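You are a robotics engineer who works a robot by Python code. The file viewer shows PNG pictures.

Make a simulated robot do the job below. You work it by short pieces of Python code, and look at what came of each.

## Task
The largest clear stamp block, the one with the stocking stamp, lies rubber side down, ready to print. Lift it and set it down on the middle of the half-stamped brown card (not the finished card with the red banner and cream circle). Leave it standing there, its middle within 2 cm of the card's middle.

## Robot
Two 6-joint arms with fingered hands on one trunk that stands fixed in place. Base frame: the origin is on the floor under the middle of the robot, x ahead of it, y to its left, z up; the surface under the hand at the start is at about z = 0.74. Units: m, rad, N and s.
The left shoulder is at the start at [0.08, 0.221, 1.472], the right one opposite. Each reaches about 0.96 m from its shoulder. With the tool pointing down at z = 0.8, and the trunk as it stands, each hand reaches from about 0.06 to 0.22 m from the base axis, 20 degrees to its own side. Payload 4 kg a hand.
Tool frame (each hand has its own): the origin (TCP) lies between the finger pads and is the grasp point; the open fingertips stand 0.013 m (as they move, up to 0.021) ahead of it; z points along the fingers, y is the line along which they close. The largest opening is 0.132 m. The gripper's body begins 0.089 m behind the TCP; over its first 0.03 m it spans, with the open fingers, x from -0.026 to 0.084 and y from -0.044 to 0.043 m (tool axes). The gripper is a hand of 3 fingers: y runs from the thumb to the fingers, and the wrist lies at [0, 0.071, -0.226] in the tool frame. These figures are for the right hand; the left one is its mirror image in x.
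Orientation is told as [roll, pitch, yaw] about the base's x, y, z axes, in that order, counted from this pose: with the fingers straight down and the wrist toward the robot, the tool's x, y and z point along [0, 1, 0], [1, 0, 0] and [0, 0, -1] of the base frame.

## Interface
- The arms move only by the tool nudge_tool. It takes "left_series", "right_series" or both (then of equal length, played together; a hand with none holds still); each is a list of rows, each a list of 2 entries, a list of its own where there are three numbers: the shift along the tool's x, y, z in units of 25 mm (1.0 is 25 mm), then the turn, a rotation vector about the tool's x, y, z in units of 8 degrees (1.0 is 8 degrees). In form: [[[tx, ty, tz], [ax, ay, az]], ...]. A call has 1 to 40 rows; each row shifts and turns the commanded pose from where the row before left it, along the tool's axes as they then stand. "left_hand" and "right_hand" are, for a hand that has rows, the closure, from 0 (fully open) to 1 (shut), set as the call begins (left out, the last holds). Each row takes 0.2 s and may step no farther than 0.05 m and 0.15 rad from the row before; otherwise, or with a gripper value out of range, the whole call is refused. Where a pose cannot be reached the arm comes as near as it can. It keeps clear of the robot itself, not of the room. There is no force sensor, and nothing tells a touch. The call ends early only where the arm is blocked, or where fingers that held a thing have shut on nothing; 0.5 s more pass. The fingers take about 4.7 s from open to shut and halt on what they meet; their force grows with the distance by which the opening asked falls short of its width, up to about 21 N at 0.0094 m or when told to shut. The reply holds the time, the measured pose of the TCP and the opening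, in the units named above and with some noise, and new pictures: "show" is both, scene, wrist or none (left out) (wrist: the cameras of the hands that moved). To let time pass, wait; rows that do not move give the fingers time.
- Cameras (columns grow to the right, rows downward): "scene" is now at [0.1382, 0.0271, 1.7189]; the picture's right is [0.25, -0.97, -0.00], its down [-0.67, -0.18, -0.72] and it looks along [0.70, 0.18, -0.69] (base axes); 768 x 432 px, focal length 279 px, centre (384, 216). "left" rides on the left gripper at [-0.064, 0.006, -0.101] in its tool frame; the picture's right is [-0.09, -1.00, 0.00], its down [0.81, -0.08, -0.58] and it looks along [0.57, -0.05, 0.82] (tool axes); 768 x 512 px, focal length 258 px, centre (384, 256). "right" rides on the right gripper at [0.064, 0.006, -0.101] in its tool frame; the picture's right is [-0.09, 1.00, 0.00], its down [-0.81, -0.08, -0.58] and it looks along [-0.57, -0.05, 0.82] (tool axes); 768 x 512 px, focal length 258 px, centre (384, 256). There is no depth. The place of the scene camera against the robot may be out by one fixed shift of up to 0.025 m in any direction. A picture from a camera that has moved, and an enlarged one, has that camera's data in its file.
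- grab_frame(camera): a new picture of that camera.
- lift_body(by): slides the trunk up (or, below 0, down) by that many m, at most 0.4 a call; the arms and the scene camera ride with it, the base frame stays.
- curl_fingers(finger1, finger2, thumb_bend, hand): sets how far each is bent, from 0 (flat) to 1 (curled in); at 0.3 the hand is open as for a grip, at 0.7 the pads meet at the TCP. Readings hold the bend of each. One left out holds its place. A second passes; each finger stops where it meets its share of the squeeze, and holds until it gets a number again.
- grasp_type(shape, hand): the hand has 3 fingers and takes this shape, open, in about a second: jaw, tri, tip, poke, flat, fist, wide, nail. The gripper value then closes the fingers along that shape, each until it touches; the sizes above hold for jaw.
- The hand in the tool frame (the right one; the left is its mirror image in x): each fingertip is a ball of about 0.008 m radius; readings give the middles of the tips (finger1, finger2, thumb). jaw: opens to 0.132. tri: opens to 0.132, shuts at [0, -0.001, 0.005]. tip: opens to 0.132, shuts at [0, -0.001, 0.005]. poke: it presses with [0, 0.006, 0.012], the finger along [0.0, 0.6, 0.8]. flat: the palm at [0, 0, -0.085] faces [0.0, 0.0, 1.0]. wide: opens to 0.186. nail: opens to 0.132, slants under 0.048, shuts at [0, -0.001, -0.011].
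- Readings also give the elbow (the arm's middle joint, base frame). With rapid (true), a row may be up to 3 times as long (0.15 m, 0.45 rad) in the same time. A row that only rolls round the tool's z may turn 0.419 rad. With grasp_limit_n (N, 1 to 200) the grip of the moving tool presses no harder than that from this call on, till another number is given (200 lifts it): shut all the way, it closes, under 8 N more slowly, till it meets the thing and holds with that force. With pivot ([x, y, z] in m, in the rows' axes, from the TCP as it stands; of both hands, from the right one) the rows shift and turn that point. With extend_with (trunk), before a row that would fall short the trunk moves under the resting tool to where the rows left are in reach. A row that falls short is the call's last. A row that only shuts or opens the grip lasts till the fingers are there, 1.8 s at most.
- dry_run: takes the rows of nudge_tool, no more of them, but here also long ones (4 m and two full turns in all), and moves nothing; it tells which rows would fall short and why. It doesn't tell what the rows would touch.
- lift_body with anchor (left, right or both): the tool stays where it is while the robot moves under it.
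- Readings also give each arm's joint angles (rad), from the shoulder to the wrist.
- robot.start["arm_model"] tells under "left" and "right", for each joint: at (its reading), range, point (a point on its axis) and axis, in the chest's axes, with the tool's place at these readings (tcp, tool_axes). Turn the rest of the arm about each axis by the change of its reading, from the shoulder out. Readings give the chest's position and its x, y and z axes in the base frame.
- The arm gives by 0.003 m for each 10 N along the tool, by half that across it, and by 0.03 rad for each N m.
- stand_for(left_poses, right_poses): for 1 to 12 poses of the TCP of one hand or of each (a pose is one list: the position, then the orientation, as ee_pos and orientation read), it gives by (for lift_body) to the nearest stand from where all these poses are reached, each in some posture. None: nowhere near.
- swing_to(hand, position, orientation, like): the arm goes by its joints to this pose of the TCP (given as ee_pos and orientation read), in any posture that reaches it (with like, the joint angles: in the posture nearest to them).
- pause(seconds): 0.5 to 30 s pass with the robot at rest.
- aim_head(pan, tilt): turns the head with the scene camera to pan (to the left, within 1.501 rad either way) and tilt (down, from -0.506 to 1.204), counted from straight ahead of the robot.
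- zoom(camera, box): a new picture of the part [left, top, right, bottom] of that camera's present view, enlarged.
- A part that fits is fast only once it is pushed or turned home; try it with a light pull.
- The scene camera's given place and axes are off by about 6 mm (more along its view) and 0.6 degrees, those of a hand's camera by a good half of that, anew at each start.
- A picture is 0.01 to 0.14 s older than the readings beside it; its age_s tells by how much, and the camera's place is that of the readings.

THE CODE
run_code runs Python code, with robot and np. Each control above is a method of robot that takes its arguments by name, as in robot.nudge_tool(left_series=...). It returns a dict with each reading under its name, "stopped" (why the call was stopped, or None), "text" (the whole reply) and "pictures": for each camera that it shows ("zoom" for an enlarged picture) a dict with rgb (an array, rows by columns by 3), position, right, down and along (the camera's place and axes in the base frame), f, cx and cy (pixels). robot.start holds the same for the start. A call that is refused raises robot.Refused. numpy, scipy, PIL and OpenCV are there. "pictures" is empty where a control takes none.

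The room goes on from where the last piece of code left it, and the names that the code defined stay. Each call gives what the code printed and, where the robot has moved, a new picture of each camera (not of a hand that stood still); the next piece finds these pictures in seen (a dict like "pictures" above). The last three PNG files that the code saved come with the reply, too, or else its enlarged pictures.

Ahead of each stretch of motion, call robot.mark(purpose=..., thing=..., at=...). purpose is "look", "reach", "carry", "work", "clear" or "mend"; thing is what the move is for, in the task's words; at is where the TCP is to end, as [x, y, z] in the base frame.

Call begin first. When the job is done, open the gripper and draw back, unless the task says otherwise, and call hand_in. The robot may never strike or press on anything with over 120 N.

Request:
begin()

```text
The code runs in /workdir/runs/start0.
clock: 0.0
left_ee_pos: [0.7285, 0.2211, 0.958]
left_orientation: [0.0, -0.499, -0.003]
left_finger_gap: 0.1318
left_shape: jaw
left_bend: [0.3, 0.3, 0.3]
left_fingertips: [[-0.0129, 0.0739, 0.0051], [0.0115, 0.0736, 0.0049], [-0.0005, -0.075, 0.0034]]
left_joint angles: [0.0, 0.637, 0.0, 1.04, 0.0, -1.873, -0.002]
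left_elbow: [0.3354, 0.2222, 1.1896]
right_ee_pos: [0.6681, -0.1393, 0.9546]
right_orientation: [0.0, 0.002, 0.0]
right_finger_gap: 0.1317
right_shape: jaw
right_bend: [0.3, 0.3, 0.3]
right_fingertips: [[0.0127, 0.0741, 0.0048], [-0.0113, 0.0741, 0.0043], [0.0004, -0.0749, 0.004]]
right_joint angles: [-0.124, 1.007, 0.0, 0.319, 0.089, -2.018, 0.134]
right_elbow: [0.4184, -0.1794, 1.3018]
trunk travel left (down, up): [-0.725, 0.115]
chest position: [0.0055, 0.0006, 1.4728]
chest axes: [[1.0, -0.0002, -0.0039], [0.0002, 1.0, -0.0003], [0.0039, 0.0003, 1.0]]
head pan, tilt: [0.258, 0.757]
at 0 s; pictures: scene, right, left
```

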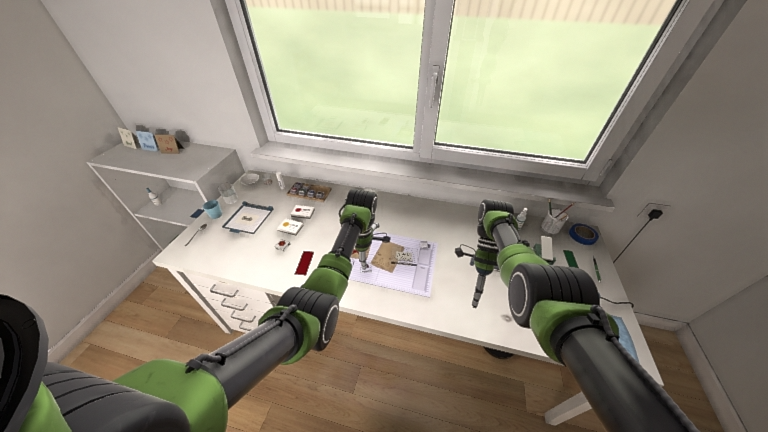

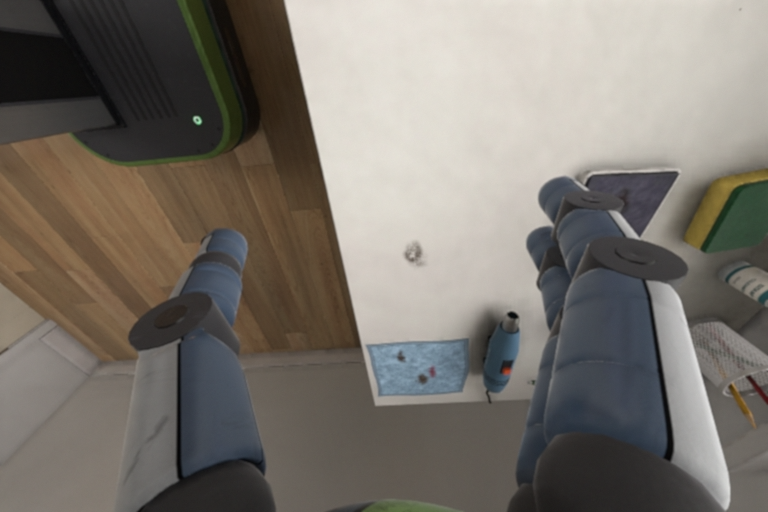

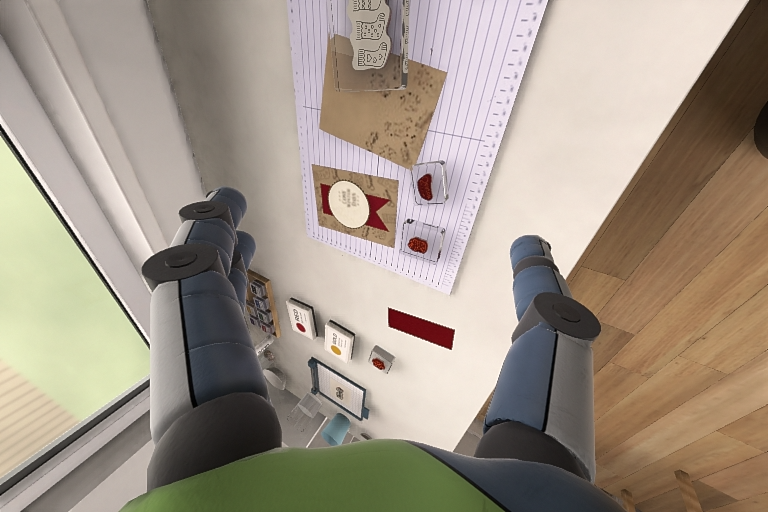

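```python
import numpy as np
from PIL import Image
s=robot.start
print(s.keys())
for k,p in s['pictures'].items():
    print(k,{a:b for a,b in p.items() if a!='rgb'})
print(s['arm_model'])
z=robot.zoom(camera='scene',box=[340,220,460,300])
zs=z['pictures']['zoom']
print({a:b for a,b in zs.items() if a!='rgb'}, zs['rgb'].shape)
z=robot.zoom(camera='left',box=[280,0,500,180])
zl=z['pictures']['zoom']
print({a:b for a,b in zl.items() if a!='rgb'}, zl['rgb'].shape)
```

```text
dict_keys(['stopped', 'text', 'clock', 'left_ee_pos', 'left_orientation', 'left_finger_gap', 'left_shape', 'left_bend', 'left_fingertips', 'left_joint angles', 'left_elbow', 'right_ee_pos', 'right_orientation', 'right_finger_gap', 'right_shape', 'right_bend', 'right_fingertips', 'right_joint angles', 'right_elbow', 'trunk travel left (down, up)', 'chest position', 'chest axes', 'head pan, tilt', 'pictures', 'arm_model'])
scene {'position': array([0.1382, 0.0271, 1.7189]), 'right': array([ 2.545e-01, -9.671e-01, -8.000e-04]), 'down': array([-0.6679, -0.1752, -0.7234]), 'along': array([ 0.6994,  0.1846, -0.6905]), 'f': 279.0, 'cx': 384.0, 'cy': 216.0, 'age_s': 0.1}
right {'position': array([ 0.6731, -0.0757,  1.0564]), 'right': array([ 0.9958, -0.0918, -0.0026]), 'down': array([-0.0735, -0.8135,  0.5769]), 'along': array([-0.055 , -0.5742, -0.8169]), 'f': 257.9, 'cx': 384.0, 'cy': 256.0, 'age_s': 0.114}
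left {'position': array([0.6842, 0.1577, 1.049 ]), 'right': array([-0.8742, -0.0896, -0.4771]), 'down': array([-0.3399,  0.8146,  0.4698]), 'along': array([ 0.3466,  0.573 , -0.7427]), 'f': 257.9, 'cx': 384.0, 'cy': 256.0, 'age_s': 0.098}
{'left': {'at': [-0.00017, 0.63722, 0.0, 1.04074, -0.00052, -1.87309, -0.00122], 'range': [[-1.8675, 1.8675], [-1.15192, 2.16421], [0.0, 0.0], [0.03491, 2.56563], [-2.86234, 2.86234], [-2.00713, 2.00713], [-3.00197, 3.00197]], 'point': [[0.0738, 0.2204, 0.1041], [0.0742, 0.2205, 0.0005], [0.1415, 0.2205, -0.0897], [0.3289, 0.2205, -0.2773], [0.4419, 0.2205, -0.3029], [0.673, 0.2205, -0.2772], [0.6597, 0.2205, -0.3459]], 'axis': [[-0.0039, -0.0003, 1.0], [-0.0001, -1.0, -0.0003], [0.0, 0.0, 0.0], [-0.0001, -1.0, -0.0003], [-0.9938, 0.0001, -0.1108], [0.0, -1.0, -0.0007], [0.1902, -0.0007, 0.9817]], 'slides': [False, False, False, False, False, False, False], 'tcp': [0.7207, 0.2205, -0.5088], 'tool_axes': [[0.0012, 1.0, 0.0005], [0.8743, -0.0013, 0.4853], [0.4853, -0.0001, -0.8743]]}, 'right': {'at': [-0.12409, 1.00653, 0.0, 0.31974, 0.08814, -2.01708, 0.13387], 'range': [[-1.8675, 1.8675], [-1.15192, 2.16421], [0.0, 0.0], [0.03491, 2.56563], [-2.86234, 2.86234], [-2.00713, 2.00713], [-3.00197, 3.00197]], 'point': [[0.0738, -0.2212, 0.104], [0.0742, -0.2212, 0.0004], [0.1688, -0.2094, -0.0594], [0.4095, -0.1794, -0.1667], [0.506, -0.1674, -0.2297], [0.7301, -0.1395, -0.2851], [0.6854, -0.1394, -0.3389]], 'axis': [[0.0039, 0.0003, -1.0], [0.1238, -0.9923, 0.0002], [0.0, 0.0, 0.0], [0.1238, -0.9923, 0.0002], [0.9638, 0.1202, -0.2381], [0.1025, -0.9911, -0.0853], [-0.6382, 0.0002, -0.7699]], 'slides': [False, False, False, False, False, False, False], 'tcp': [0.6608, -0.1394, -0.5111], 'tool_axes': [[0.0002, 1.0, 0.0001], [1.0, -0.0002, 0.006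], [0.006, 0.0001, -1.0]]}}
{'position': array([0.1382, 0.0271, 1.7189]), 'right': array([ 2.545e-01, -9.671e-01, -8.000e-04]), 'down': array([-0.6679, -0.1752, -0.7234]), 'along': array([ 0.6994,  0.1846, -0.6905]), 'f': 1506.7, 'cx': 297.6, 'cy': -21.6, 'age_s': 0.1} (432, 768, 3)
{'position': array([0.6842, 0.1577, 1.049 ]), 'right': array([-0.8742, -0.0896, -0.4771]), 'down': array([-0.3399,  0.8146,  0.4698]), 'along': array([ 0.3466,  0.573 , -0.7427]), 'f': 733.5, 'cx': 366.9, 'cy': 728.2, 'age_s': 0.098} (512, 768, 3)
at 0 s; pictures: 002_zoom.png, 003_zoom.png
```

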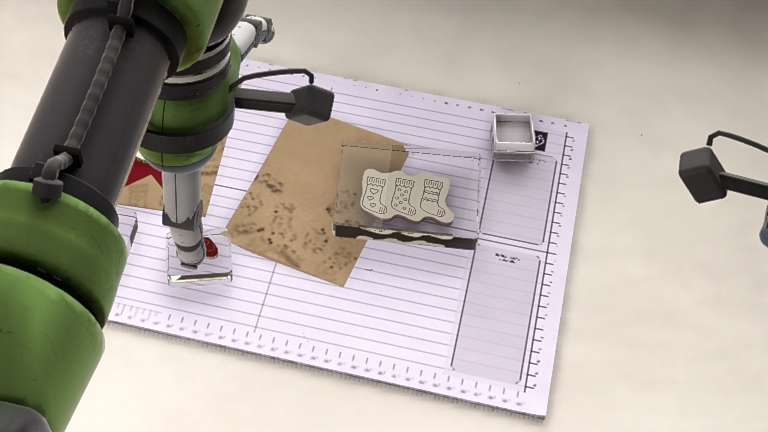

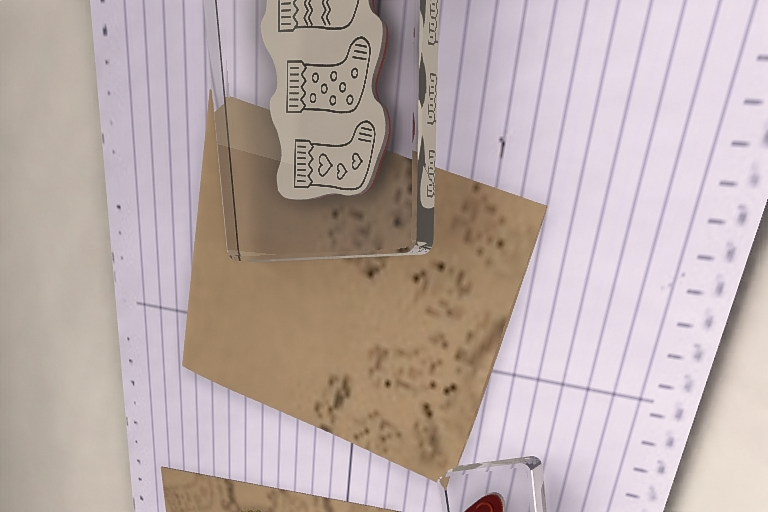

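```python
z=robot.zoom(camera='scene',box=[368,232,432,280])
zs2=z['pictures']['zoom']
print({a:b for a,b in zs2.items() if a!='rgb'}, zs2['rgb'].shape)
z=robot.zoom(camera='left',box=[280,130,500,310])
zl2=z['pictures']['zoom']
print({a:b for a,b in zl2.items() if a!='rgb'}, zl2['rgb'].shape)
z=robot.zoom(camera='left',box=[310,0,440,100])
zl3=z['pictures']['zoom']
print({a:b for a,b in zl3.items() if a!='rgb'}, zl3['rgb'].shape)
```

```text
{'position': array([0.1382, 0.0271, 1.7189]), 'right': array([ 2.545e-01, -9.671e-01, -8.000e-04]), 'down': array([-0.6679, -0.1752, -0.7234]), 'along': array([ 0.6994,  0.1846, -0.6905]), 'f': 2511.1, 'cx': 240.0, 'cy': -144.0, 'age_s': 0.1} (432, 768, 3)
{'position': array([0.6842, 0.1577, 1.049 ]), 'right': array([-0.8742, -0.0896, -0.4771]), 'down': array([-0.3399,  0.8146,  0.4698]), 'along': array([ 0.3466,  0.573 , -0.7427]), 'f': 733.5, 'cx': 366.9, 'cy': 358.4, 'age_s': 0.098} (512, 768, 3)
{'position': array([0.6842, 0.1577, 1.049 ]), 'right': array([-0.8742, -0.0896, -0.4771]), 'down': array([-0.3399,  0.8146,  0.4698]), 'along': array([ 0.3466,  0.573 , -0.7427]), 'f': 1320.4, 'cx': 430.1, 'cy': 1310.7, 'age_s': 0.098} (512, 768, 3)
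at 0 s; pictures: 004_zoom.png, 005_zoom.png, 006_zoom.png
```

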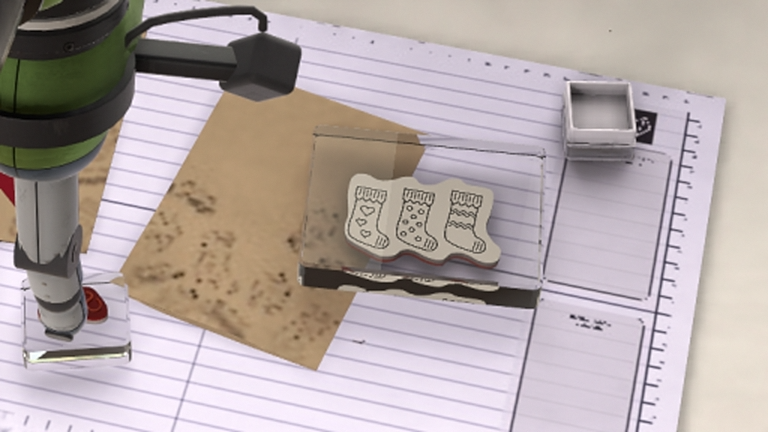

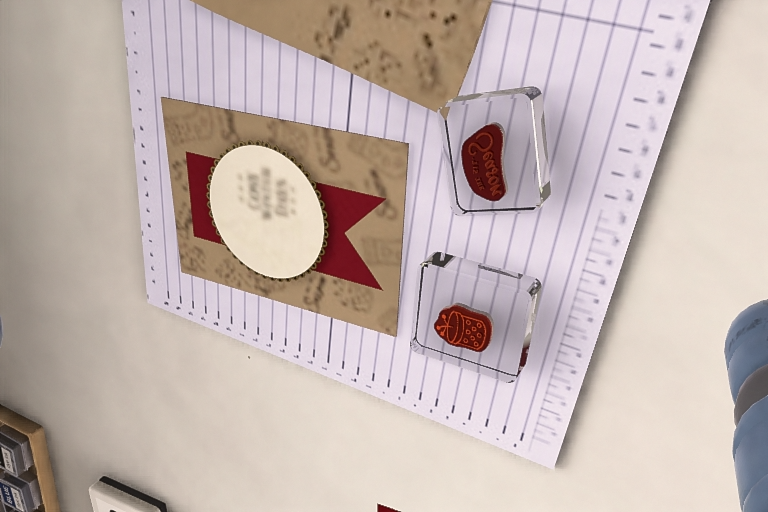

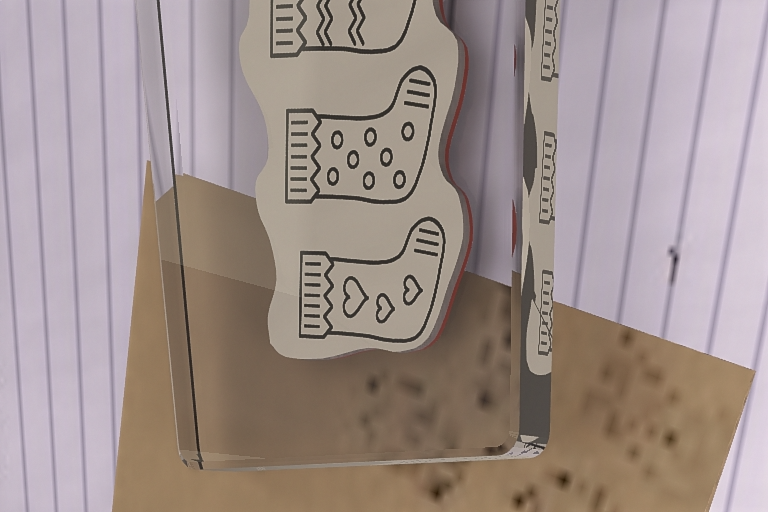

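```python
def ray(p,u,v):
    d=p['along']+p['right']*(u-p['cx'])/p['f']+p['down']*(v-p['cy'])/p['f']
    return np.array(p['position']),d/np.linalg.norm(d)
def onz(p,u,v,z):
    o,d=ray(p,u,v); return o+d*(z-o[2])/d[2]
def tri(*obs):
    A=np.zeros((3,3));b=np.zeros(3);rs=[]
    for p,u,v in obs:
        o,d=ray(p,u,v);M=np.eye(3)-np.outer(d,d);A+=M;b+=M@o;rs.append((o,M))
    x=np.linalg.solve(A,b)
    return x.round(4),[round(float(np.linalg.norm(M@(x-o))),4) for o,M in rs]
def proj(p,x):
    d=np.array(x)-p['position'];w=d@p['along']
    return np.array([p['cx']+p['f']*(d@p['right'])/w,p['cy']+p['f']*(d@p['down'])/w])
np.set_printoptions(precision=4,suppress=True)
print('card NR',tri((zs2,318,371),(zl,547,206)))
print('card FR',tri((zs2,423,134),(zl,210,89)))
print('card NL',tri((zs2,114,285),(zl,450,487)))
print('mark',tri((zs2,360,342),(zl,502,146)))
print('blk top FL',tri((zs2,315,128),(zl3,183,470)))
print('blk top NL',tri((zs2,300,265),(zl3,520,458)))
print('blk bot NL',tri((zs2,301,286),(zl3,550,450)))
for z in (0.74,0.75):
    print(z)
    for n,uv in dict(NR=(547,206),NL=(450,487),FL=(183,366),FR=(210,89)).items(): print(' L',n,onz(zl,*uv,z))
    for n,uv in dict(NR=(318,371),NL=(114,285),FR=(423,134)).items(): print(' S',n,onz(zs2,*uv,z))
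for z in (0.76,0.77):
    print(z)
    for n,uv in dict(FL=(315,128),FR=(546,147),NR=(541,289),NL=(300,265)).items(): print(' S',n,onz(zs2,*uv,z))
    for n,uv in dict(FL=(183,470),F2=(135,0),N2=(525,0),NL=(520,458)).items(): print(' L',n,onz(zl3,*uv,z))
```

```text
card NR (array([0.7586, 0.1539, 0.808 ]), [0.0023, 0.0023])
card FR (array([0.849 , 0.134 , 0.8546]), [0.0089, 0.0089])
card NL (array([0.783 , 0.2469, 0.7959]), [0.0105, 0.0105])
mark (array([0.7727, 0.1405, 0.8143]), [0.0005, 0.0005])
blk top FL (array([0.7465, 0.1612, 0.9748]), [0.0051, 0.0051])
blk top NL (array([0.7703, 0.1662, 0.8639]), [0.0017, 0.0017])
blk bot NL (array([0.7753, 0.1661, 0.843 ]), [0.0023, 0.0023])
0.74
 L NR [0.7809 0.1502 0.74  ]
 L NL [0.8009 0.2535 0.74  ]
 L FL [0.9493 0.2275 0.74  ]
 L FR [0.9284 0.1231 0.74  ]
 S NR [0.8037 0.1655 0.74  ]
 S NL [0.8267 0.2714 0.74  ]
 S FR [0.9562 0.1474 0.74  ]
0.75
 L NR [0.7778 0.1505 0.75  ]
 L NL [0.7971 0.2504 0.75  ]
 L FL [0.9407 0.2253 0.75  ]
 L FR [0.9205 0.1242 0.75  ]
 S NR [0.7969 0.1641 0.75  ]
 S NL [0.8196 0.2689 0.75  ]
 S FR [0.9479 0.1462 0.75  ]
0.76
 S FL [0.9297 0.1976 0.76  ]
 S FR [0.9468 0.0846 0.76  ]
 S NR [0.8612 0.0723 0.76  ]
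 S NL [0.846  0.1848 0.76  ]
 L FL [0.9047 0.1793 0.76  ]
 L F2 [0.9147 0.1012 0.76  ]
 L N2 [0.8286 0.1014 0.76  ]
 L NL [0.8199 0.1686 0.76  ]
0.77
 S FL [0.9214 0.1959 0.77  ]
 S FR [0.9383 0.084  0.77  ]
 S NR [0.8536 0.0719 0.77  ]
 S NL [0.8386 0.1832 0.77  ]
 L FL [0.897  0.1785 0.77  ]
 L F2 [0.9068 0.1031 0.77  ]
 L N2 [0.8236 0.1034 0.77  ]
 L NL [0.8152 0.1683 0.77  ]
at 0 s; pictures: none, as the robot has not moved
```

```python
from scipy.spatial.transform import Rotation as Rot
R0=np.array([[0,1,0],[1,0,0],[0,0,-1.]]).T
def RfromE(e): return Rot.from_euler('xyz',e).as_matrix()@R0
def EfromR(R): return Rot.from_matrix(R@R0.T).as_euler('xyz')
print(RfromE(s['left_orientation']).T)
for yaw in (0.13,0.13+np.pi/2,0.13-np.pi/2,0.13-np.pi):
    for tilt in (0,0.1,0.2,0.3,0.4,0.5,0.6,0.7,0.8):
        R=Rot.from_rotvec([0,0,0.13]).as_matrix()@Rot.from_rotvec([0,-tilt,0]).as_matrix()@RfromE([0,0,yaw-0.13])
        e=EfromR(R)
        out=[]
        for h in ('left','right'):
            try:
                r=robot.stand_for(**{h+'_poses':[[0.87,0.12,0.76,*e],[0.865,0.19,0.76,*e],[0.87,0.12,0.81,*e]]})
                out.append(r['text'][:150])
            except robot.Refused as ex: out.append(str(ex)[:100])
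        print(round(yaw,2),tilt,out)
```

```text
[[ 0.003   1.      0.    ]
 [ 0.8781 -0.0026  0.4785]
 [ 0.4785 -0.0014 -0.8781]]
0.13 0 ['by: None', 'by: None']
0.13 0.1 ['by: None', 'by: None']
0.13 0.2 ['by: None', 'by: None']
0.13 0.3 ['by: None', 'by: None']
0.13 0.4 ['by: None', 'by: None']
0.13 0.5 ['by: None', 'by: None']
0.13 0.6 ['by: None', 'by: None']
0.13 0.7 ['by: None', 'by: None']
0.13 0.8 ['by: None', 'by: None']
1.7 0 ['by: None', 'by: None']
1.7 0.1 ['by: None', 'by: None']
1.7 0.2 ['by: None', 'by: None']
1.7 0.3 ['by: None', 'by: None']
1.7 0.4 ['by: None', 'by: None']
1.7 0.5 ['by: -0.5', 'by: None']
1.7 0.6 ['by: -0.5', 'by: None']
1.7 0.7 ['by: -0.5', 'by: None']
1.7 0.8 ['by: -0.5', 'by: None']
-1.44 0 ['by: None', 'by: None']
-1.44 0.1 ['by: None', 'by: None']
-1.44 0.2 ['by: None', 'by: None']
-1.44 0.3 ['by: None', 'by: None']
-1.44 0.4 ['by: None', 'by: None']
-1.44 0.5 ['by: None', 'by: None']
-1.44 0.6 ['by: None', 'by: None']
-1.44 0.7 ['by: -0.5', 'by: None']
-1.44 0.8 ['by: -0.5', 'by: None']
-3.01 0 ['by: None', 'by: None']
-3.01 0.1 ['by: None', 'by: None']
-3.01 0.2 ['by: None', 'by: None']
-3.01 0.3 ['by: -0.5', 'by: None']
-3.01 0.4 ['by: -0.5', 'by: None']
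-3.01 0.5 ['by: -0.5', 'by: None']
-3.01 0.6 ['by: -0.5', 'by: None']
-3.01 0.7 ['by: -0.5', 'by: None']
-3.01 0.8 ['by: -0.6', 'by: None']
at 0 s; pictures: scene
```

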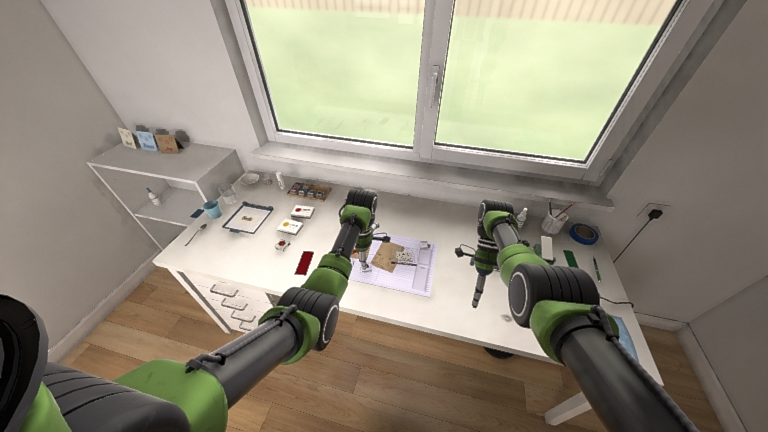

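```python
def Z(cam,box):
    return robot.zoom(camera=cam,box=box)['pictures']['zoom']
za=Z('scene',[440,235,560,335])
zb=Z('scene',[220,180,350,290])
zc=Z('left',[270,280,470,430])
```

```text
at 0 s; pictures: 080_zoom.png, 081_zoom.png, 082_zoom.png
```

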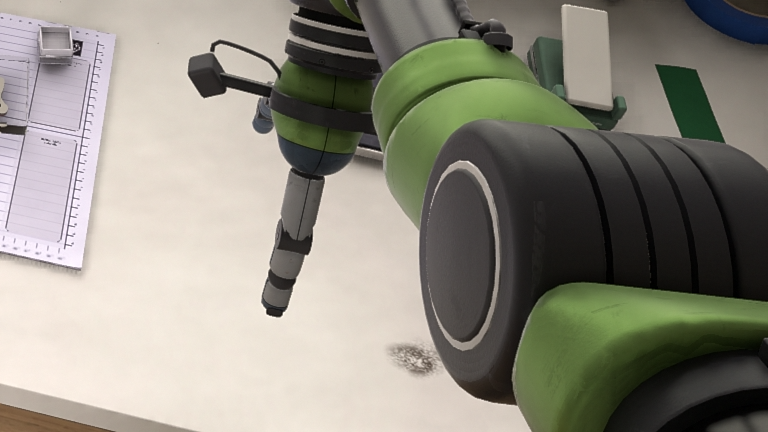

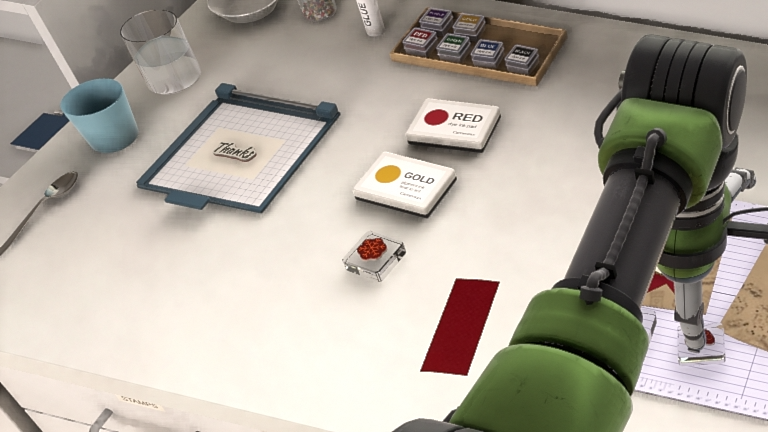

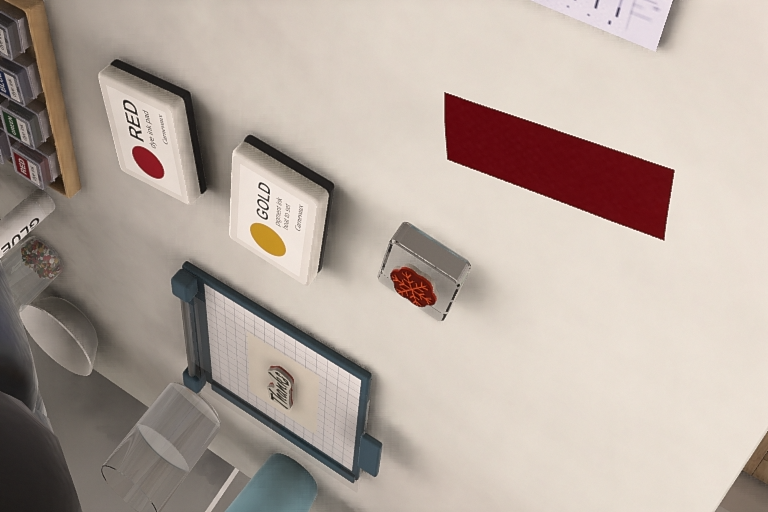

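```python
from scipy.optimize import least_squares
pr=s['pictures']['right'];pl=s['pictures']['left'];ps=s['pictures']['scene']
def adj(p,d):
    q=dict(p);M=Rot.from_rotvec(d[3:]).as_matrix()
    q['position']=p['position']+d[:3]
    for k in('right','down','along'):q[k]=M@p[k]
    return q
F={'sFL':([('s',zb,455,279),('l',zc,447,160)],0.0003),
'sFR':([('s',zb,500,281),('l',zc,444,92)],0.0003),
'sNR':([('s',zb,467,375),('l',zc,675,170)],0.0003),
'sNL':([('s',zb,420,371),('l',zc,665,240)],0.0003),
'red':([('s',zb,436,117),('l',zc,148,162)],None),
'gold':([('s',zb,387,174),('l',zc,268,239)],None),
'snow':([('s',zb,372,247),('l',zc,412,288)],None),
'thx':([('s',zb,235,150),('l',zc,279,387)],None),
'stain':([('s',za,415,358),('r',pr,414,253)],0.0),
'cNR':([('s',zs2,318,371),('l',zl,547,206)],0.003),
'cFR':([('s',zs2,423,134),('l',zl,210,89)],0.003),
'mark':([('s',zs2,360,342),('l',zl,502,146)],0.003),
'bFL':([('s',zs2,315,128),('l',zl3,183,470)],None),
'bNL':([('s',zs2,300,265),('l',zl3,520,458)],None)}
del F['bFL'],F['bNL'],F['cFR']
def tipw(st,h,i): return np.array(st[h+'_ee_pos'])+RfromE(st[h+'_orientation'])@np.array(st[h+'_fingertips'][i])
K=[(za,274,304,tipw(s,'right',2)),(za,262,124,tipw(s,'right',0)),(zs2,62,318,tipw(s,'left',2))]
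for p,u,v,X in K: print((u,v),proj(p,X))
names=list(F)
def res(x):
    D={'s':x[0:6],'l':x[6:12],'r':x[12:18]};zt=x[18];r=[]
    r+=list(D['s'][:3]/0.015)+list(D['s'][3:]/0.008)
    for c in'lr': r+=list(D[c][:3]/0.003)+list(D[c][3:]/0.005)
    for i,n in enumerate(names):
        X=x[19+3*i:22+3*i]
        for c,p,u,v in F[n][0]: r+=list((proj(adj(p,D[c]),X)-[u,v])/p['f']/0.0015)
        if F[n][1] is not None: r.append((X[2]-zt-F[n][1])/0.001)
    for p,u,v,X in K: r+=list((proj(adj(p,D['s']),X)-[u,v])/p['f']/0.003)
    return np.array(r)
x0=np.r_[np.zeros(18),0.74,np.concatenate([onz(*F[n][0][1][1:],0.74) for n in names])]
sol=least_squares(res,x0);x=sol.x
sd=np.sqrt(np.diag(np.linalg.inv(sol.jac.T@sol.jac)))
print(sol.cost,x[:6],x[6:12],x[12:18],x[18],sd[18])
for i,n in enumerate(names):print(n,x[19+3*i:22+3*i])
Ds=x[:6];Dl=x[6:12];zt=x[18]
S2=adj(zs2,Ds)
for n,uv in dict(NR=(547,206),NL=(450,487),FL=(183,366),FR=(210,89)).items(): print(' L card',n,onz(adj(zl,Dl),*uv,zt+.003))
for z in (zt+0.02,zt+0.025):
    for n,uv in dict(FL=(315,128),FR=(546,147),NR=(541,289),NL=(300,265)).items(): print(' S',n,onz(S2,*uv,z))
    for n,uv in dict(FL=(183,470),F2=(135,0),N2=(525,0),NL=(520,458)).items(): print(' L',n,onz(adj(zl3,Dl),*uv,z))
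print('table edge',onz(adj(ps,Ds),400,321,zt),onz(adj(ps,Ds),200,273,zt),onz(pr,330,200,zt))
```

```text
(274, 304) [290.9832 331.7669]
(262, 124) [277.5881 152.3846]
(62, 318) [101.3148 363.6662]
4.7061765101676185 [-0.0042 -0.0114 -0.0153  0.0013  0.0046 -0.0093] [ 0.0016 -0.0017  0.0027 -0.0015 -0.0002  0.0024] [ 0.0017  0.0008 -0.0004  0.001  -0.0015  0.0011] 0.7363715140516826 0.00419625189215764
sFL [0.8052 0.5583 0.7365]
sFR [0.8132 0.5071 0.7366]
sNR [0.6885 0.4878 0.7367]
sNL [0.6809 0.5377 0.7367]
red [1.0289 0.69   0.7552]
gold [0.9216 0.7016 0.754 ]
snow [0.8068 0.6567 0.7593]
thx [0.9182 0.911  0.7482]
stain [ 0.6995 -0.2976  0.7365]
cNR [0.7837 0.1481 0.7394]
mark [0.8042 0.1324 0.7394]
 L card NR [0.7837 0.1482 0.7394]
 L card NL [0.8036 0.2527 0.7394]
 L card FL [0.9537 0.2268 0.7394]
 L card FR [0.9329 0.1211 0.7394]
 S FL [0.9102 0.1776 0.7564]
 S FR [0.9258 0.0662 0.7564]
 S NR [0.8417 0.0549 0.7564]
 S NL [0.828  0.1658 0.7564]
 L FL [0.9111 0.1782 0.7564]
 L F2 [0.9217 0.0984 0.7564]
 L N2 [0.8336 0.0984 0.7564]
 L NL [0.8246 0.1671 0.7564]
 S FL [0.9061 0.1767 0.7614]
 S FR [0.9216 0.0659 0.7614]
 S NR [0.838  0.0547 0.7614]
 S NL [0.8244 0.165  0.7614]
 L FL [0.9073 0.1778 0.7614]
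 L F2 [0.9177 0.0993 0.7614]
 L N2 [0.8311 0.0994 0.7614]
 L NL [0.8222 0.1669 0.7614]
table edge [0.5939 0.076  0.7364] [0.5937 0.92   0.7364] [ 0.589  -0.2043  0.7364]
at 0 s; pictures: none, as the robot has not moved
```

```python
AM=s['arm_model']
def fk(h,q,chest=np.array([0.0055,0.0006,1.4728]),full=False):
    m=AM[h];R=np.eye(3);t=np.zeros(3);pts=[]
    for i in range(7):
        a=np.array(m['axis'][i]);p=np.array(m['point'][i])
        pts.append(R@p+t+chest)
        if np.linalg.norm(a)<.5: continue
        Ri=Rot.from_rotvec(a/np.linalg.norm(a)*(q[i]-m['at'][i])).as_matrix()
        t=t+R@(p-Ri@p);R=R@Ri
    P=R@np.array(m['tcp'])+t+chest;Rt=R@np.array(m['tool_axes']).T
    return (P,Rt,pts) if full else (P,Rt)
idx=[0,1,3,4,5,6]
def ik(h,P,R,q0,dz=0):
    ch=np.array([0.0055,0.0006,1.4728+dz]);rg=np.array(AM[h]['range'])[idx].copy();rg[2,0]=0.215
    def f(v):
        q=np.zeros(7);q[idx]=v;p,r=fk(h,q,ch)
        return np.r_[p-P,0.3*Rot.from_matrix(r@R.T).as_rotvec()]
    so=least_squares(f,np.clip(np.array(q0)[idx],rg[:,0]+1e-3,rg[:,1]-1e-3),bounds=(rg[:,0],rg[:,1]))
    q=np.zeros(7);q[idx]=so.x
    return q,round(float(np.linalg.norm(so.fun)),4)
def Rg(tilt,byaw=0.125):
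    return Rot.from_rotvec([0,0,byaw]).as_matrix()@Rot.from_rotvec([0,-tilt,0]).as_matrix()@RfromE([0,0,np.pi/2])
def rows_from(P,R,poses):
    rows=[]
    for p,r in poses:
        rows.append([list(map(float,R.T@(p-P)/0.025)),list(map(float,Rot.from_matrix(R.T@r).as_rotvec()/np.radians(8)))]);P,R=p,r
    return rows
def line(P,R,P1,R1,n,ease=True):
    rv=Rot.from_matrix(R.T@R1).as_rotvec();out=[]
    for i in range(1,n+1):
        u=i/n
        if ease:u=0.5*u+0.5*(3*u*u-2*u**3)
        out.append((P+(np.array(P1)-P)*u,R@Rot.from_rotvec(rv*u).as_matrix()))
    return out
PL=np.array(s['left_ee_pos']);RL=RfromE(s['left_orientation'])
PR=np.array(s['right_ee_pos']);RR=RfromE(s['right_orientation'])
for dz in(-0.4,-0.5):
  for t in(0.28,0.32,0.36,0.4,0.44):
    G=np.array([0.870,0.116,0.76])
    q,e=ik('left',G,Rg(t),[0,1.2,0,.6,0.7,-1.3,1.5],dz)
    d=robot.dry_run(left_series=rows_from(PL,RL,line(PL,RL,G-[0,0,dz],Rg(t),20)))
    print(dz,t,q,e,d['text'][:300])
```

```text
-0.4 0.28 [-0.0597  1.33    0.      0.215   0.6845 -1.2124  1.5159] 0.0051 left hand would fall short: row 20 (row 20: the arm is stretched; short by 0.008 m and 0.052 rad; the last pose is in reach with the trunk moved by -0.05 m; with extend_with the robot looks for a place from which the rows are in reach)
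left fingertips at the last pose, as now bent (base frame): [[0.
-0.4 0.32 [-0.0615  1.2613  0.      0.3508  0.6694 -1.242   1.54  ] 0.0 every row is in reach
left fingertips at the last pose, as now bent (base frame): [[0.872, 0.191, 1.16], [0.849, 0.188, 1.152], [0.879, 0.042, 1.157]]
-0.4 0.36 [-0.0638  1.1659  0.      0.5386  0.651  -1.283   1.5755] 0.0 every row is in reach
left fingertips at the last pose, as now bent (base frame): [[0.872, 0.191, 1.16], [0.849, 0.188, 1.152], [0.879, 0.042, 1.157]]
-0.4 0.4 [-0.066   1.1063  0.      0.6504  0.6407 -1.2927  1.5844] 0.0 every row is in reach
left fingertips at the last pose, as now bent (base frame): [[0.872, 0.191, 1.161], [0.85, 0.188, 1.152], [0.879, 0.042, 1.157]]
-0.4 0.44 [-0.0683  1.0582  0.      0.7369  0.6327 -1.2916  1.5844] 0.0 every row is in reach
left fingertips at the last pose, as now bent (base frame): [[0.871, 0.191, 1.162], [0.85, 0.188, 1.151], [0.879, 0.042, 1.157]]
-0.5 0.28 [-0.0592  1.4533  0.      0.2485  0.6547 -1.3448  1.6211] 0.0 every row is in reach
left fingertips at the last pose, as now bent (base frame): [[0.872, 0.191, 1.259], [0.849, 0.188, 1.253], [0.879, 0.042, 1.257]]
-0.5 0.32 [-0.0614  1.3195  0.      0.5212  0.6356 -1.424   1.6826] 0.0 every row is in reach
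left fingertips at the last pose, as now bent (base frame): [[0.872, 0.191, 1.26], [0.849, 0.188, 1.252], [0.879, 0.042, 1.257]]
-0.5 0.36 [-0.0637  1.2555  0.      0.6467  0.626  -1.442   1.6958] 0.0 every row is in reach
left fingertips at the last pose, as now bent (base frame): [[0.872, 0.191, 1.26], [0.85, 0.188, 1.252], [0.879, 0.042, 1.257]]
-0.5 0.4 [-0.0659  1.2052  0.      0.7422  0.6178 -1.4471  1.6988] 0.0 every row is in reach
left fingertips at the last pose, as now bent (base frame): [[0.872, 0.191, 1.261], [0.85, 0.188, 1.251], [0.879, 0.042, 1.257]]
-0.5 0.44 [-0.0682  1.1619  0.      0.8218  0.6102 -1.4451  1.6964] 0.0 every row is in reach
left fingertips at the last pose, as now bent (base frame): [[0.872, 0.191, 1.261], [0.85, 0.188, 1.251], [0.879, 0.041, 1.257]]
at 0 s; pictures: scene
```

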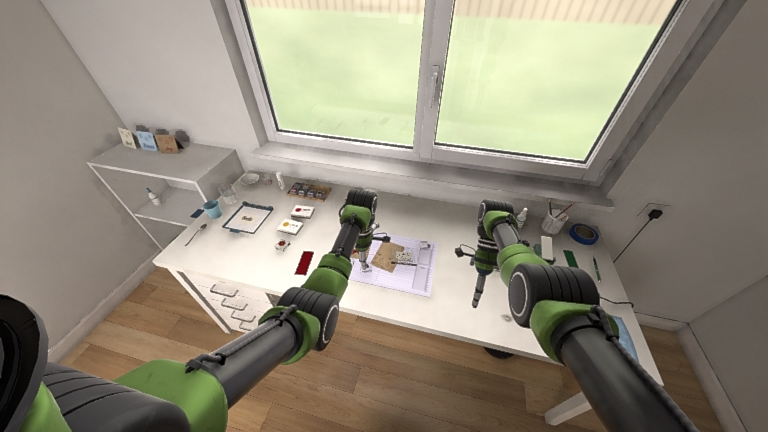

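```python
for P in([0.79,0.125,0.95],[0.785,0.125,0.93],[0.80,0.125,0.96]):
    print(P,[ik('left',np.array(P),Rg(0.34),[0,1.2,0,.6,0.7,-1.3,1.5],dz) for dz in(0,-0.2,-0.4)])
for th,W in((0.9,[0.70,-0.22,1.13]),(1.0,[0.71,-0.22,1.15]),(1.05,[0.72,-0.2,1.16])):
    R=RfromE([0,-th,0]);P=np.array(W)-R@np.array([0,0.071,-0.226])
    print(th,P,[ik('right',P,R,s['right_joint angles'],dz) for dz in(0,-0.2,-0.4)])
A=adj(ps,Ds)
for n,uv in dict(bottle=(520,228),cup=(550,232),stapler=(547,258),back=(440,200),sill=(440,185)).items():print(n,onz(A,*uv,zt))
```

```text
[0.79, 0.125, 0.95] [(array([-0.0565,  0.778 ,  0.    ,  0.691 ,  0.7098, -1.1194,  1.4239]), 0.0), (array([-0.0563,  0.829 ,  0.    ,  1.185 ,  0.6268, -1.5517,  1.7686]), 0.0), (array([-0.0561,  1.1356,  0.    ,  1.2046,  0.649 , -1.8146,  1.9634]), 0.0)]
[0.785, 0.125, 0.93] [(array([-0.0569,  0.7772,  0.    ,  0.6326,  0.7297, -1.0746,  1.3805]), 0.0), (array([-0.0568,  0.7936,  0.    ,  1.1916,  0.6272, -1.5281,  1.752 ]), 0.0), (array([-0.0566,  1.085 ,  0.    ,  1.2474,  0.6476, -1.8082,  1.9589]), 0.0)]
[0.8, 0.125, 0.96] [(array([-0.0556,  0.8245,  0.    ,  0.6332,  0.7137, -1.1114,  1.415 ]), 0.0), (array([-0.0554,  0.8705,  0.    ,  1.135 ,  0.6273, -1.5453,  1.7629]), 0.0), (array([-0.0552,  1.181 ,  0.    ,  1.1361,  0.6462, -1.7966,  1.9486]), 0.0)]
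0.9 [ 0.8329 -0.22    0.9339] [(array([-0.0008,  0.787 ,  0.    ,  0.5741, -0.0004, -1.1632,  0.0009]), 0.0), (array([-0.0009,  0.7737,  0.    ,  1.1891, -0.0004, -1.7649,  0.0008]), 0.0), (array([-0.001 ,  1.0615,  0.    ,  1.1924, -0.0005, -2.0071,  0.0007]), 0.03)]
1.0 [ 0.8618 -0.22    0.9681] [(array([-0.0008,  0.8146,  0.    ,  0.5825, -0.0005, -1.0992,  0.0009]), 0.0), (array([-0.0009,  0.8236,  0.    ,  1.1551, -0.0005, -1.6808,  0.0007]), 0.0), (array([-0.001 ,  1.1177,  0.    ,  1.1919, -0.0006, -2.0071,  0.0006]), 0.0028)]
1.05 [ 0.8807 -0.2     0.986 ] [(array([-0.0321,  0.8721,  0.    ,  0.5019, -0.013 , -1.0263,  0.0368]), 0.0), (array([-0.0321,  0.8665,  0.    ,  1.1027, -0.0112, -1.6214,  0.0295]), 0.0), (array([-0.0321,  1.1632,  0.    ,  1.1296, -0.012 , -1.9451,  0.0258]), 0.0)]
bottle [ 1.1846 -0.385   0.7364]
cup [ 1.1913 -0.5192  0.7364]
stapler [ 1.0244 -0.4808  0.7364]
back [1.2982 0.0069 0.7364]
sill [1.4286 0.0206 0.7364]
at 0 s; pictures: none, as the robot has not moved
```

```python
P1=np.array([0.785,0.12,0.93]);R1=Rg(0.34)
P2=np.array([0.88,-0.20,0.986]);R2=RfromE([0,-1.05,0])
lr=rows_from(PL,RL,line(PL,RL,P1,R1,15));rr=rows_from(PR,RR,line(PR,RR,P2,R2,15))
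print(max(np.linalg.norm(r[1]) for r in lr)*np.radians(8))
d=robot.dry_run(left_series=lr,right_series=rr);print(d['text'])
if 'every row is in reach' in d['text'] and 'short' not in d['text']:
    robot.mark(purpose='reach',thing='largest clear stamp block with the stocking stamp',at=[0.871,0.116,0.762])
    r1=robot.nudge_tool(left_series=lr,right_series=rr,show='both');print(r1['text'])
    PL,RL,PR,RR=P1,R1,P2,R2
    if r1['stopped'] is None:
        r2=robot.lift_body(by=-0.4,anchor='both');print(r2['text'])
```

```text
0.14106482711314738
every row is in reach
left fingertips at the last pose, as now bent (base frame): [[0.787, 0.195, 0.93], [0.764, 0.192, 0.922], [0.794, 0.045, 0.927]]
right fingertips at the last pose, as now bent (base frame): [[0.917, -0.188, 1.052], [0.917, -0.212, 1.052], [0.842, -0.2, 0.923]]
clock: 4.4
left_ee_pos: [0.7808, 0.1213, 0.9309]
left_orientation: [-0.339, 0.0, 1.696]
left_finger_gap: 0.1318
left_shape: jaw
left_bend: [0.3, 0.3, 0.3]
left_fingertips: [[-0.0129, 0.0739, 0.0051], [0.0115, 0.0736, 0.0049], [-0.0005, -0.075, 0.0034]]
left_joint angles: [-0.063, 0.733, 0.0, 0.737, 0.71, -1.11, 1.428]
left_elbow: [0.3576, 0.2028, 1.2179]
right_ee_pos: [0.8759, -0.1998, 0.9908]
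right_orientation: [-0.005, -1.05, 0.005]
right_finger_gap: 0.1317
right_shape: jaw
right_bend: [0.3, 0.3, 0.3]
right_fingertips: [[0.0127, 0.0741, 0.0048], [-0.0113, 0.0741, 0.0043], [0.0004, -0.0749, 0.004]]
right_joint angles: [-0.035, 0.794, 0.0, 0.681, -0.016, -1.117, 0.038]
right_elbow: [0.3727, -0.212, 1.238]
left joints allow a turn about the tool's z of: [0.349, -1.047]
right joints allow a turn about the tool's z of: [2.793, -2.967]
trunk travel left (down, up): [-0.725, 0.115]
chest position: [0.0054, 0.0001, 1.4728]
chest axes: [[1.0, 0.0, -0.0038], [0.0, 1.0, 0.0001], [0.0038, -0.0001, 1.0]]
head pan, tilt: [0.258, 0.757]
clock: 10.7
left_ee_pos: [0.7816, 0.1206, 0.9311]
left_orientation: [-0.339, 0.0, 1.694]
left_finger_gap: 0.1318
left_shape: jaw
left_bend: [0.3, 0.3, 0.3]
left_fingertips: [[-0.0129, 0.0739, 0.0051], [0.0115, 0.0736, 0.0049], [-0.0005, -0.075, 0.0034]]
left_joint angles: [-0.065, 1.077, 0.0, 1.292, 0.648, -1.827, 1.983]
left_elbow: [0.4271, 0.1986, 0.9289]
right_ee_pos: [0.8762, -0.1992, 0.9894]
right_orientation: [-0.005, -1.05, 0.005]
right_finger_gap: 0.1317
right_shape: jaw
right_bend: [0.3, 0.3, 0.3]
right_fingertips: [[0.0127, 0.0741, 0.0048], [-0.0113, 0.0741, 0.0043], [0.0004, -0.0749, 0.004]]
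right_joint angles: [-0.035, 1.154, 0.0, 1.189, -0.016, -1.984, 0.024]
right_elbow: [0.4376, -0.2085, 0.9567]
trunk travel left (down, up): [-0.325, 0.515]
chest position: [0.004, 0.0005, 1.074]
chest axes: [[1.0, 0.0, -0.0044], [0.0, 1.0, 0.0001], [0.0044, -0.0001, 1.0]]
head pan, tilt: [0.258, 0.759]
at 11 s; pictures: scene, right, left
```

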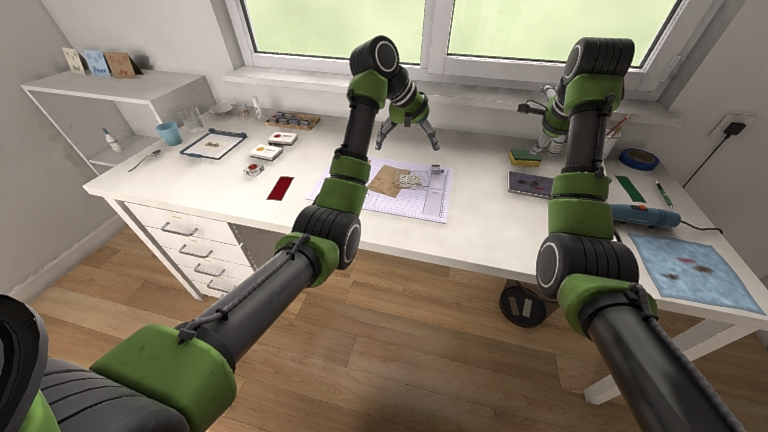

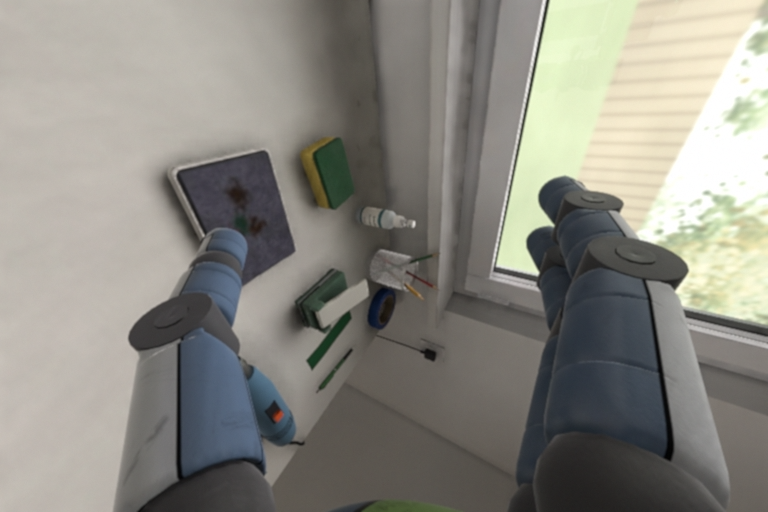

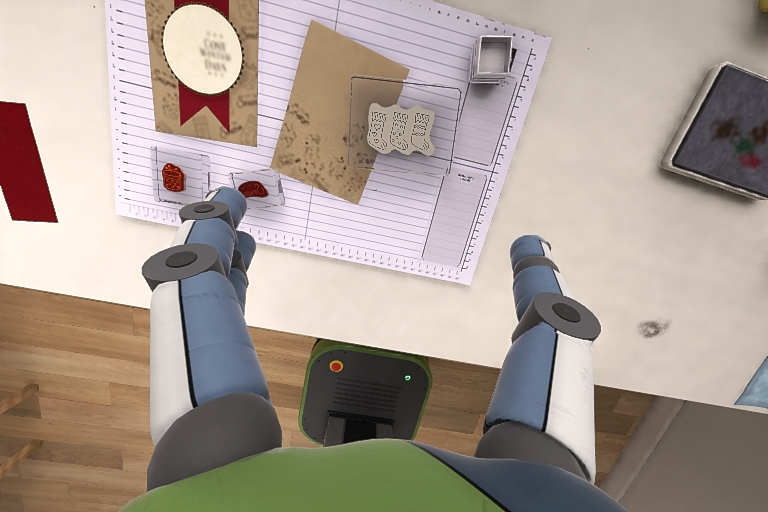

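```python
L2=seen['left'];S3=seen['scene']
l2a=Z('left',[250,10,520,220])
l2b=Z('left',[325,68,490,183])
s3a=Z('scene',[360,152,450,206])
print(l2a['position'],l2a['along'],s3a['position'])
```

```text
[0.8079 0.1301 1.0487] [-0.2603 -0.0863 -0.9617] [0.1373 0.0266 1.3202]
at 11 s; pictures: 098_zoom.png, 099_zoom.png, 100_zoom.png
```

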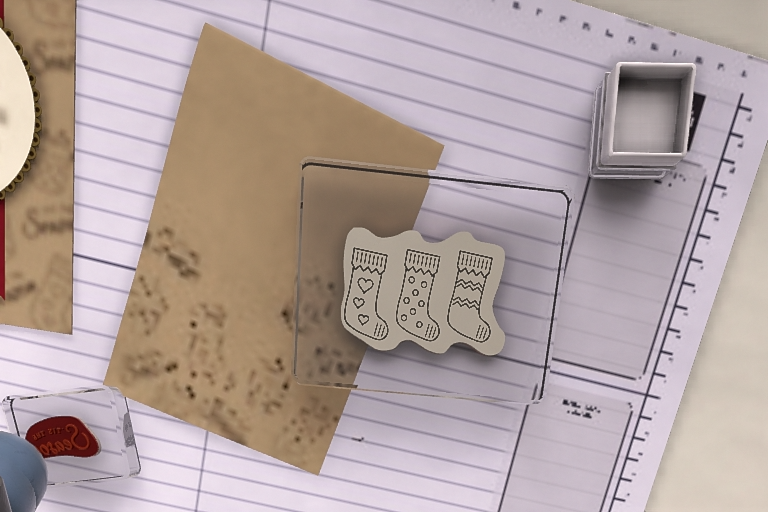

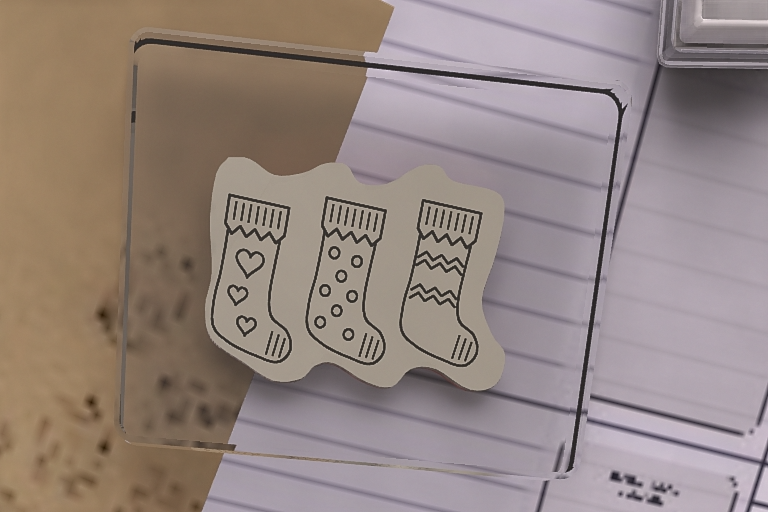

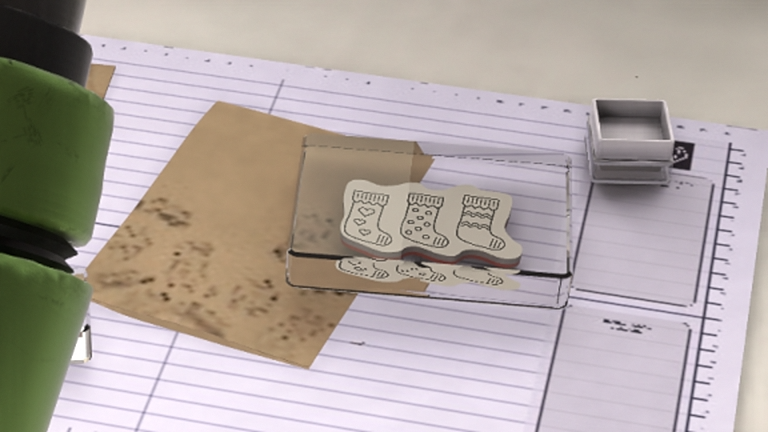

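```python
def adjc(p,d):
    C=np.array([p['right'],p['down'],p['along']]).T
    return adj(p,np.r_[C@d[:3],C@d[3:]])
def ba(F,K,verbose=True):
    names=list(F)
    def res(x):
        D={'s':x[0:6],'l':x[6:12],'r':x[12:18]};zz={'t':x[18],'m':x[19]};r=[]
        r+=list(D['s'][:3]/0.015)+list(D['s'][3:]/0.008)
        for c in'lr': r+=list(D[c][:3]/0.003)+list(D[c][3:]/0.005)
        for i,n in enumerate(names):
            X=x[20+3*i:23+3*i]
            for c,p,u,v in F[n][0]: r+=list((proj(adjc(p,D[c]),X)-[u,v])/p['f']/(0.001 if c=='s' else 0.0025))
            if F[n][1] is not None: r.append((X[2]-zz[F[n][1]])/0.0005)
        for c,p,u,v,X in K: r+=list((proj(adjc(p,D[c]),X)-[u,v])/p['f']/0.003)
        return np.array(r)
    x0=np.r_[np.zeros(18),0.74,0.74,np.concatenate([onz(*F[n][0][-1][1:],0.74) for n in names])]
    sol=least_squares(res,x0,loss='soft_l1');x=sol.x
    sd=np.sqrt(np.diag(np.linalg.inv(sol.jac.T@sol.jac)))
    print('cost',sol.cost,'s',x[:6],'l',x[6:12],'table',x[18],'mat',x[19],sd[19])
    X={n:x[20+3*i:23+3*i] for i,n in enumerate(names)}
    if verbose:
        for n in names:print(n,X[n])
    return x,X
F={'sFL':([('s',zb,455,279),('l',zc,447,160)],'t'),
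'sFR':([('s',zb,500,281),('l',zc,444,92),('l',L2,25,103)],'t'),
'sNR':([('s',zb,467,375),('l',zc,675,170),('l',L2,59,222)],'t'),
'sNL':([('s',zb,420,371),('l',zc,665,240),('l',L2,12,220)],'t'),
'stain':([('s',za,415,358),('r',pr,414,253),('l',L2,653,329)],'t'),
'cNR':([('s',zs2,318,371),('s',s3a,310,369),('l',zl,547,206),('l',l2a,319,475)],'m'),
'cFR':([('l',zl,210,89),('l',l2a,445,146)],'m'),
'cFL':([('s',s3a,217,100),('l',zl,183,366),('l',l2a,205,22)],'m'),
'cNL':([('l',l2a,103,383)],'m'),
'mark':([('s',zs2,360,342),('s',s3a,359,343),('l',zl,502,146),('l',l2a,359,439)],'m'),
'fNR':([('l',zl2,409,143),('l',l2a,72,334)],'m'),
'matNR':([('s',za,81,267),('l',L2,470,285)],'m'),
'boxFL':([('s',zs2,564,80),('s',s3a,592,98),('l',l2a,615,61)],None),
'boxFR':([('s',zs2,631,82),('s',s3a,666,100),('l',l2a,697,62)],None),
'bFL':([('s',zs2,314,126),('s',s3a,303,136),('l',zl3,181,473),('l',l2b,132,26)],None),
'bFR':([('s',zs2,547,146),('s',s3a,571,153),('l',l2b,633,81)],None),
'bNR':([('s',zs2,543,289),('s',s3a,573,275),('l',l2b,580,480)],None),
'bNL':([('s',zs2,299,265),('s',s3a,286,251),('l',zl3,520,459),('l',l2b,116,441)],None),
'bNLb':([('s',zs2,299,286),('s',s3a,286,286),('l',zl3,550,455)],None),
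'bNRb':([('s',zs2,540,309),('s',s3a,568,309)],None),
}
K2=[('s',)+k for k in K]
x,X=ba(F,K2)
B=np.mean([X[k] for k in('bFL','bFR','bNR','bNL')],0);C=np.mean([X[k] for k in('cFL','cFR','cNR','cNL')],0)
print('block',B,'card',C)
for a,b in(('bFL','bFR'),('bNL','bNR'),('bFL','bNL'),('bFR','bNR'),('cFL','cFR'),('cNL','cNR'),('cFL','cNL'),('cFR','cNR')):
    d=X[a]-X[b];print(a,b,np.linalg.norm(d).round(4),np.arctan2(d[1],d[0]).round(3))
```

```text
cost 11.92261753862747 s [ 0.0038  0.0155  0.0106 -0.0056  0.01    0.0059] l [-0.002  -0.0007 -0.0048 -0.0002  0.0034 -0.0019] table 0.7403807530799179 mat 0.7445144110970946 0.0031883131995070952
sFL [0.8012 0.5533 0.7403]
sFR [0.8097 0.5032 0.7404]
sNR [0.6869 0.4841 0.7402]
sNL [0.679  0.5341 0.7405]
stain [ 0.698  -0.2952  0.7405]
cNR [0.7807 0.1466 0.7444]
cFR [0.9274 0.1203 0.7446]
cFL [0.9474 0.2248 0.7447]
cNL [0.8008 0.2511 0.7445]
mark [0.801  0.1312 0.7444]
fNR [0.8186 0.2664 0.7445]
matNR [ 0.7109 -0.0141  0.7446]
boxFL [0.9626 0.0635 0.764 ]
boxFR [0.9699 0.0319 0.7635]
bFL [0.9035 0.1765 0.7649]
bFR [0.918  0.0662 0.7651]
bNR [0.834  0.0543 0.7669]
bNL [0.8183 0.1648 0.7686]
bNLb [0.8185 0.1645 0.7522]
bNRb [0.8355 0.0544 0.7491]
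block [0.8684 0.1155 0.7664] card [0.8641 0.1857 0.7445]
bFL bFR 0.1113 1.702
bNL bNR 0.1116 1.711
bFL bNL 0.086 0.137
bFR bNR 0.0849 0.14
cFL cFR 0.1064 1.382
cNL cNR 0.1064 1.381
cFL cNL 0.149 -0.178
cFR cNR 0.1491 -0.178
at 11 s; pictures: none, as the robot has not moved
```

```python
def cur(r): return np.array(r['left_ee_pos']),RfromE(r['left_orientation'])
PL,RL=cur(r2)
P1=np.array([0.866,0.1155,0.805]);R1=Rg(0.33,0.137)
lr=rows_from(PL,RL,line(PL,RL,P1,R1,7))
d=robot.dry_run(left_series=lr+rows_from(P1,R1,line(P1,R1,P1-[0,0,0.045],R1,4)));print(d['text'])
if 'every row is in reach' in d['text']:
    robot.mark(purpose='reach',thing='largest clear stamp block with the stocking stamp',at=[0.866,0.1155,0.765])
    r3=robot.nudge_tool(left_series=lr,show='both');print(r3['text'])
    L3=r3['pictures']['left']
    l3a=Z('left',[200,10,570,290])
    s4a=Z('scene',[360,152,450,206])
```

```text
every row is in reach
left fingertips at the last pose, as now bent (base frame): [[0.869, 0.19, 0.76], [0.847, 0.187, 0.752], [0.878, 0.041, 0.757]]
clock: 13.2
left_ee_pos: [0.8659, 0.1158, 0.804]
left_orientation: [-0.328, -0.002, 1.714]
left_finger_gap: 0.1318
left_shape: jaw
left_bend: [0.3, 0.3, 0.3]
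left_fingertips: [[-0.0129, 0.0739, 0.0051], [0.0115, 0.0736, 0.0049], [-0.0005, -0.075, 0.0034]]
left_joint angles: [-0.065, 1.18, 0.0, 0.663, 0.625, -1.401, 1.691]
left_elbow: [0.4414, 0.1961, 0.9661]
right_ee_pos: [0.875, -0.2011, 0.9898]
right_orientation: [-0.005, -1.05, 0.005]
right_finger_gap: 0.1317
right_shape: jaw
right_bend: [0.3, 0.3, 0.3]
right_fingertips: [[0.0127, 0.0741, 0.0048], [-0.0113, 0.0741, 0.0043], [0.0004, -0.0749, 0.004]]
right_joint angles: [-0.035, 1.152, 0.0, 1.19, -0.016, -1.984, 0.024]
right_elbow: [0.4385, -0.2069, 0.9565]
left joints allow a turn about the tool's z of: [0.175, -1.047]
trunk travel left (down, up): [-0.325, 0.515]
chest position: [0.004, 0.0005, 1.0742]
chest axes: [[1.0, 0.0, -0.0045], [0.0, 1.0, 0.0001], [0.0045, -0.0001, 1.0]]
head pan, tilt: [0.258, 0.757]
at 13 s; pictures: scene, left, 103_zoom.png, 104_zoom.png
```

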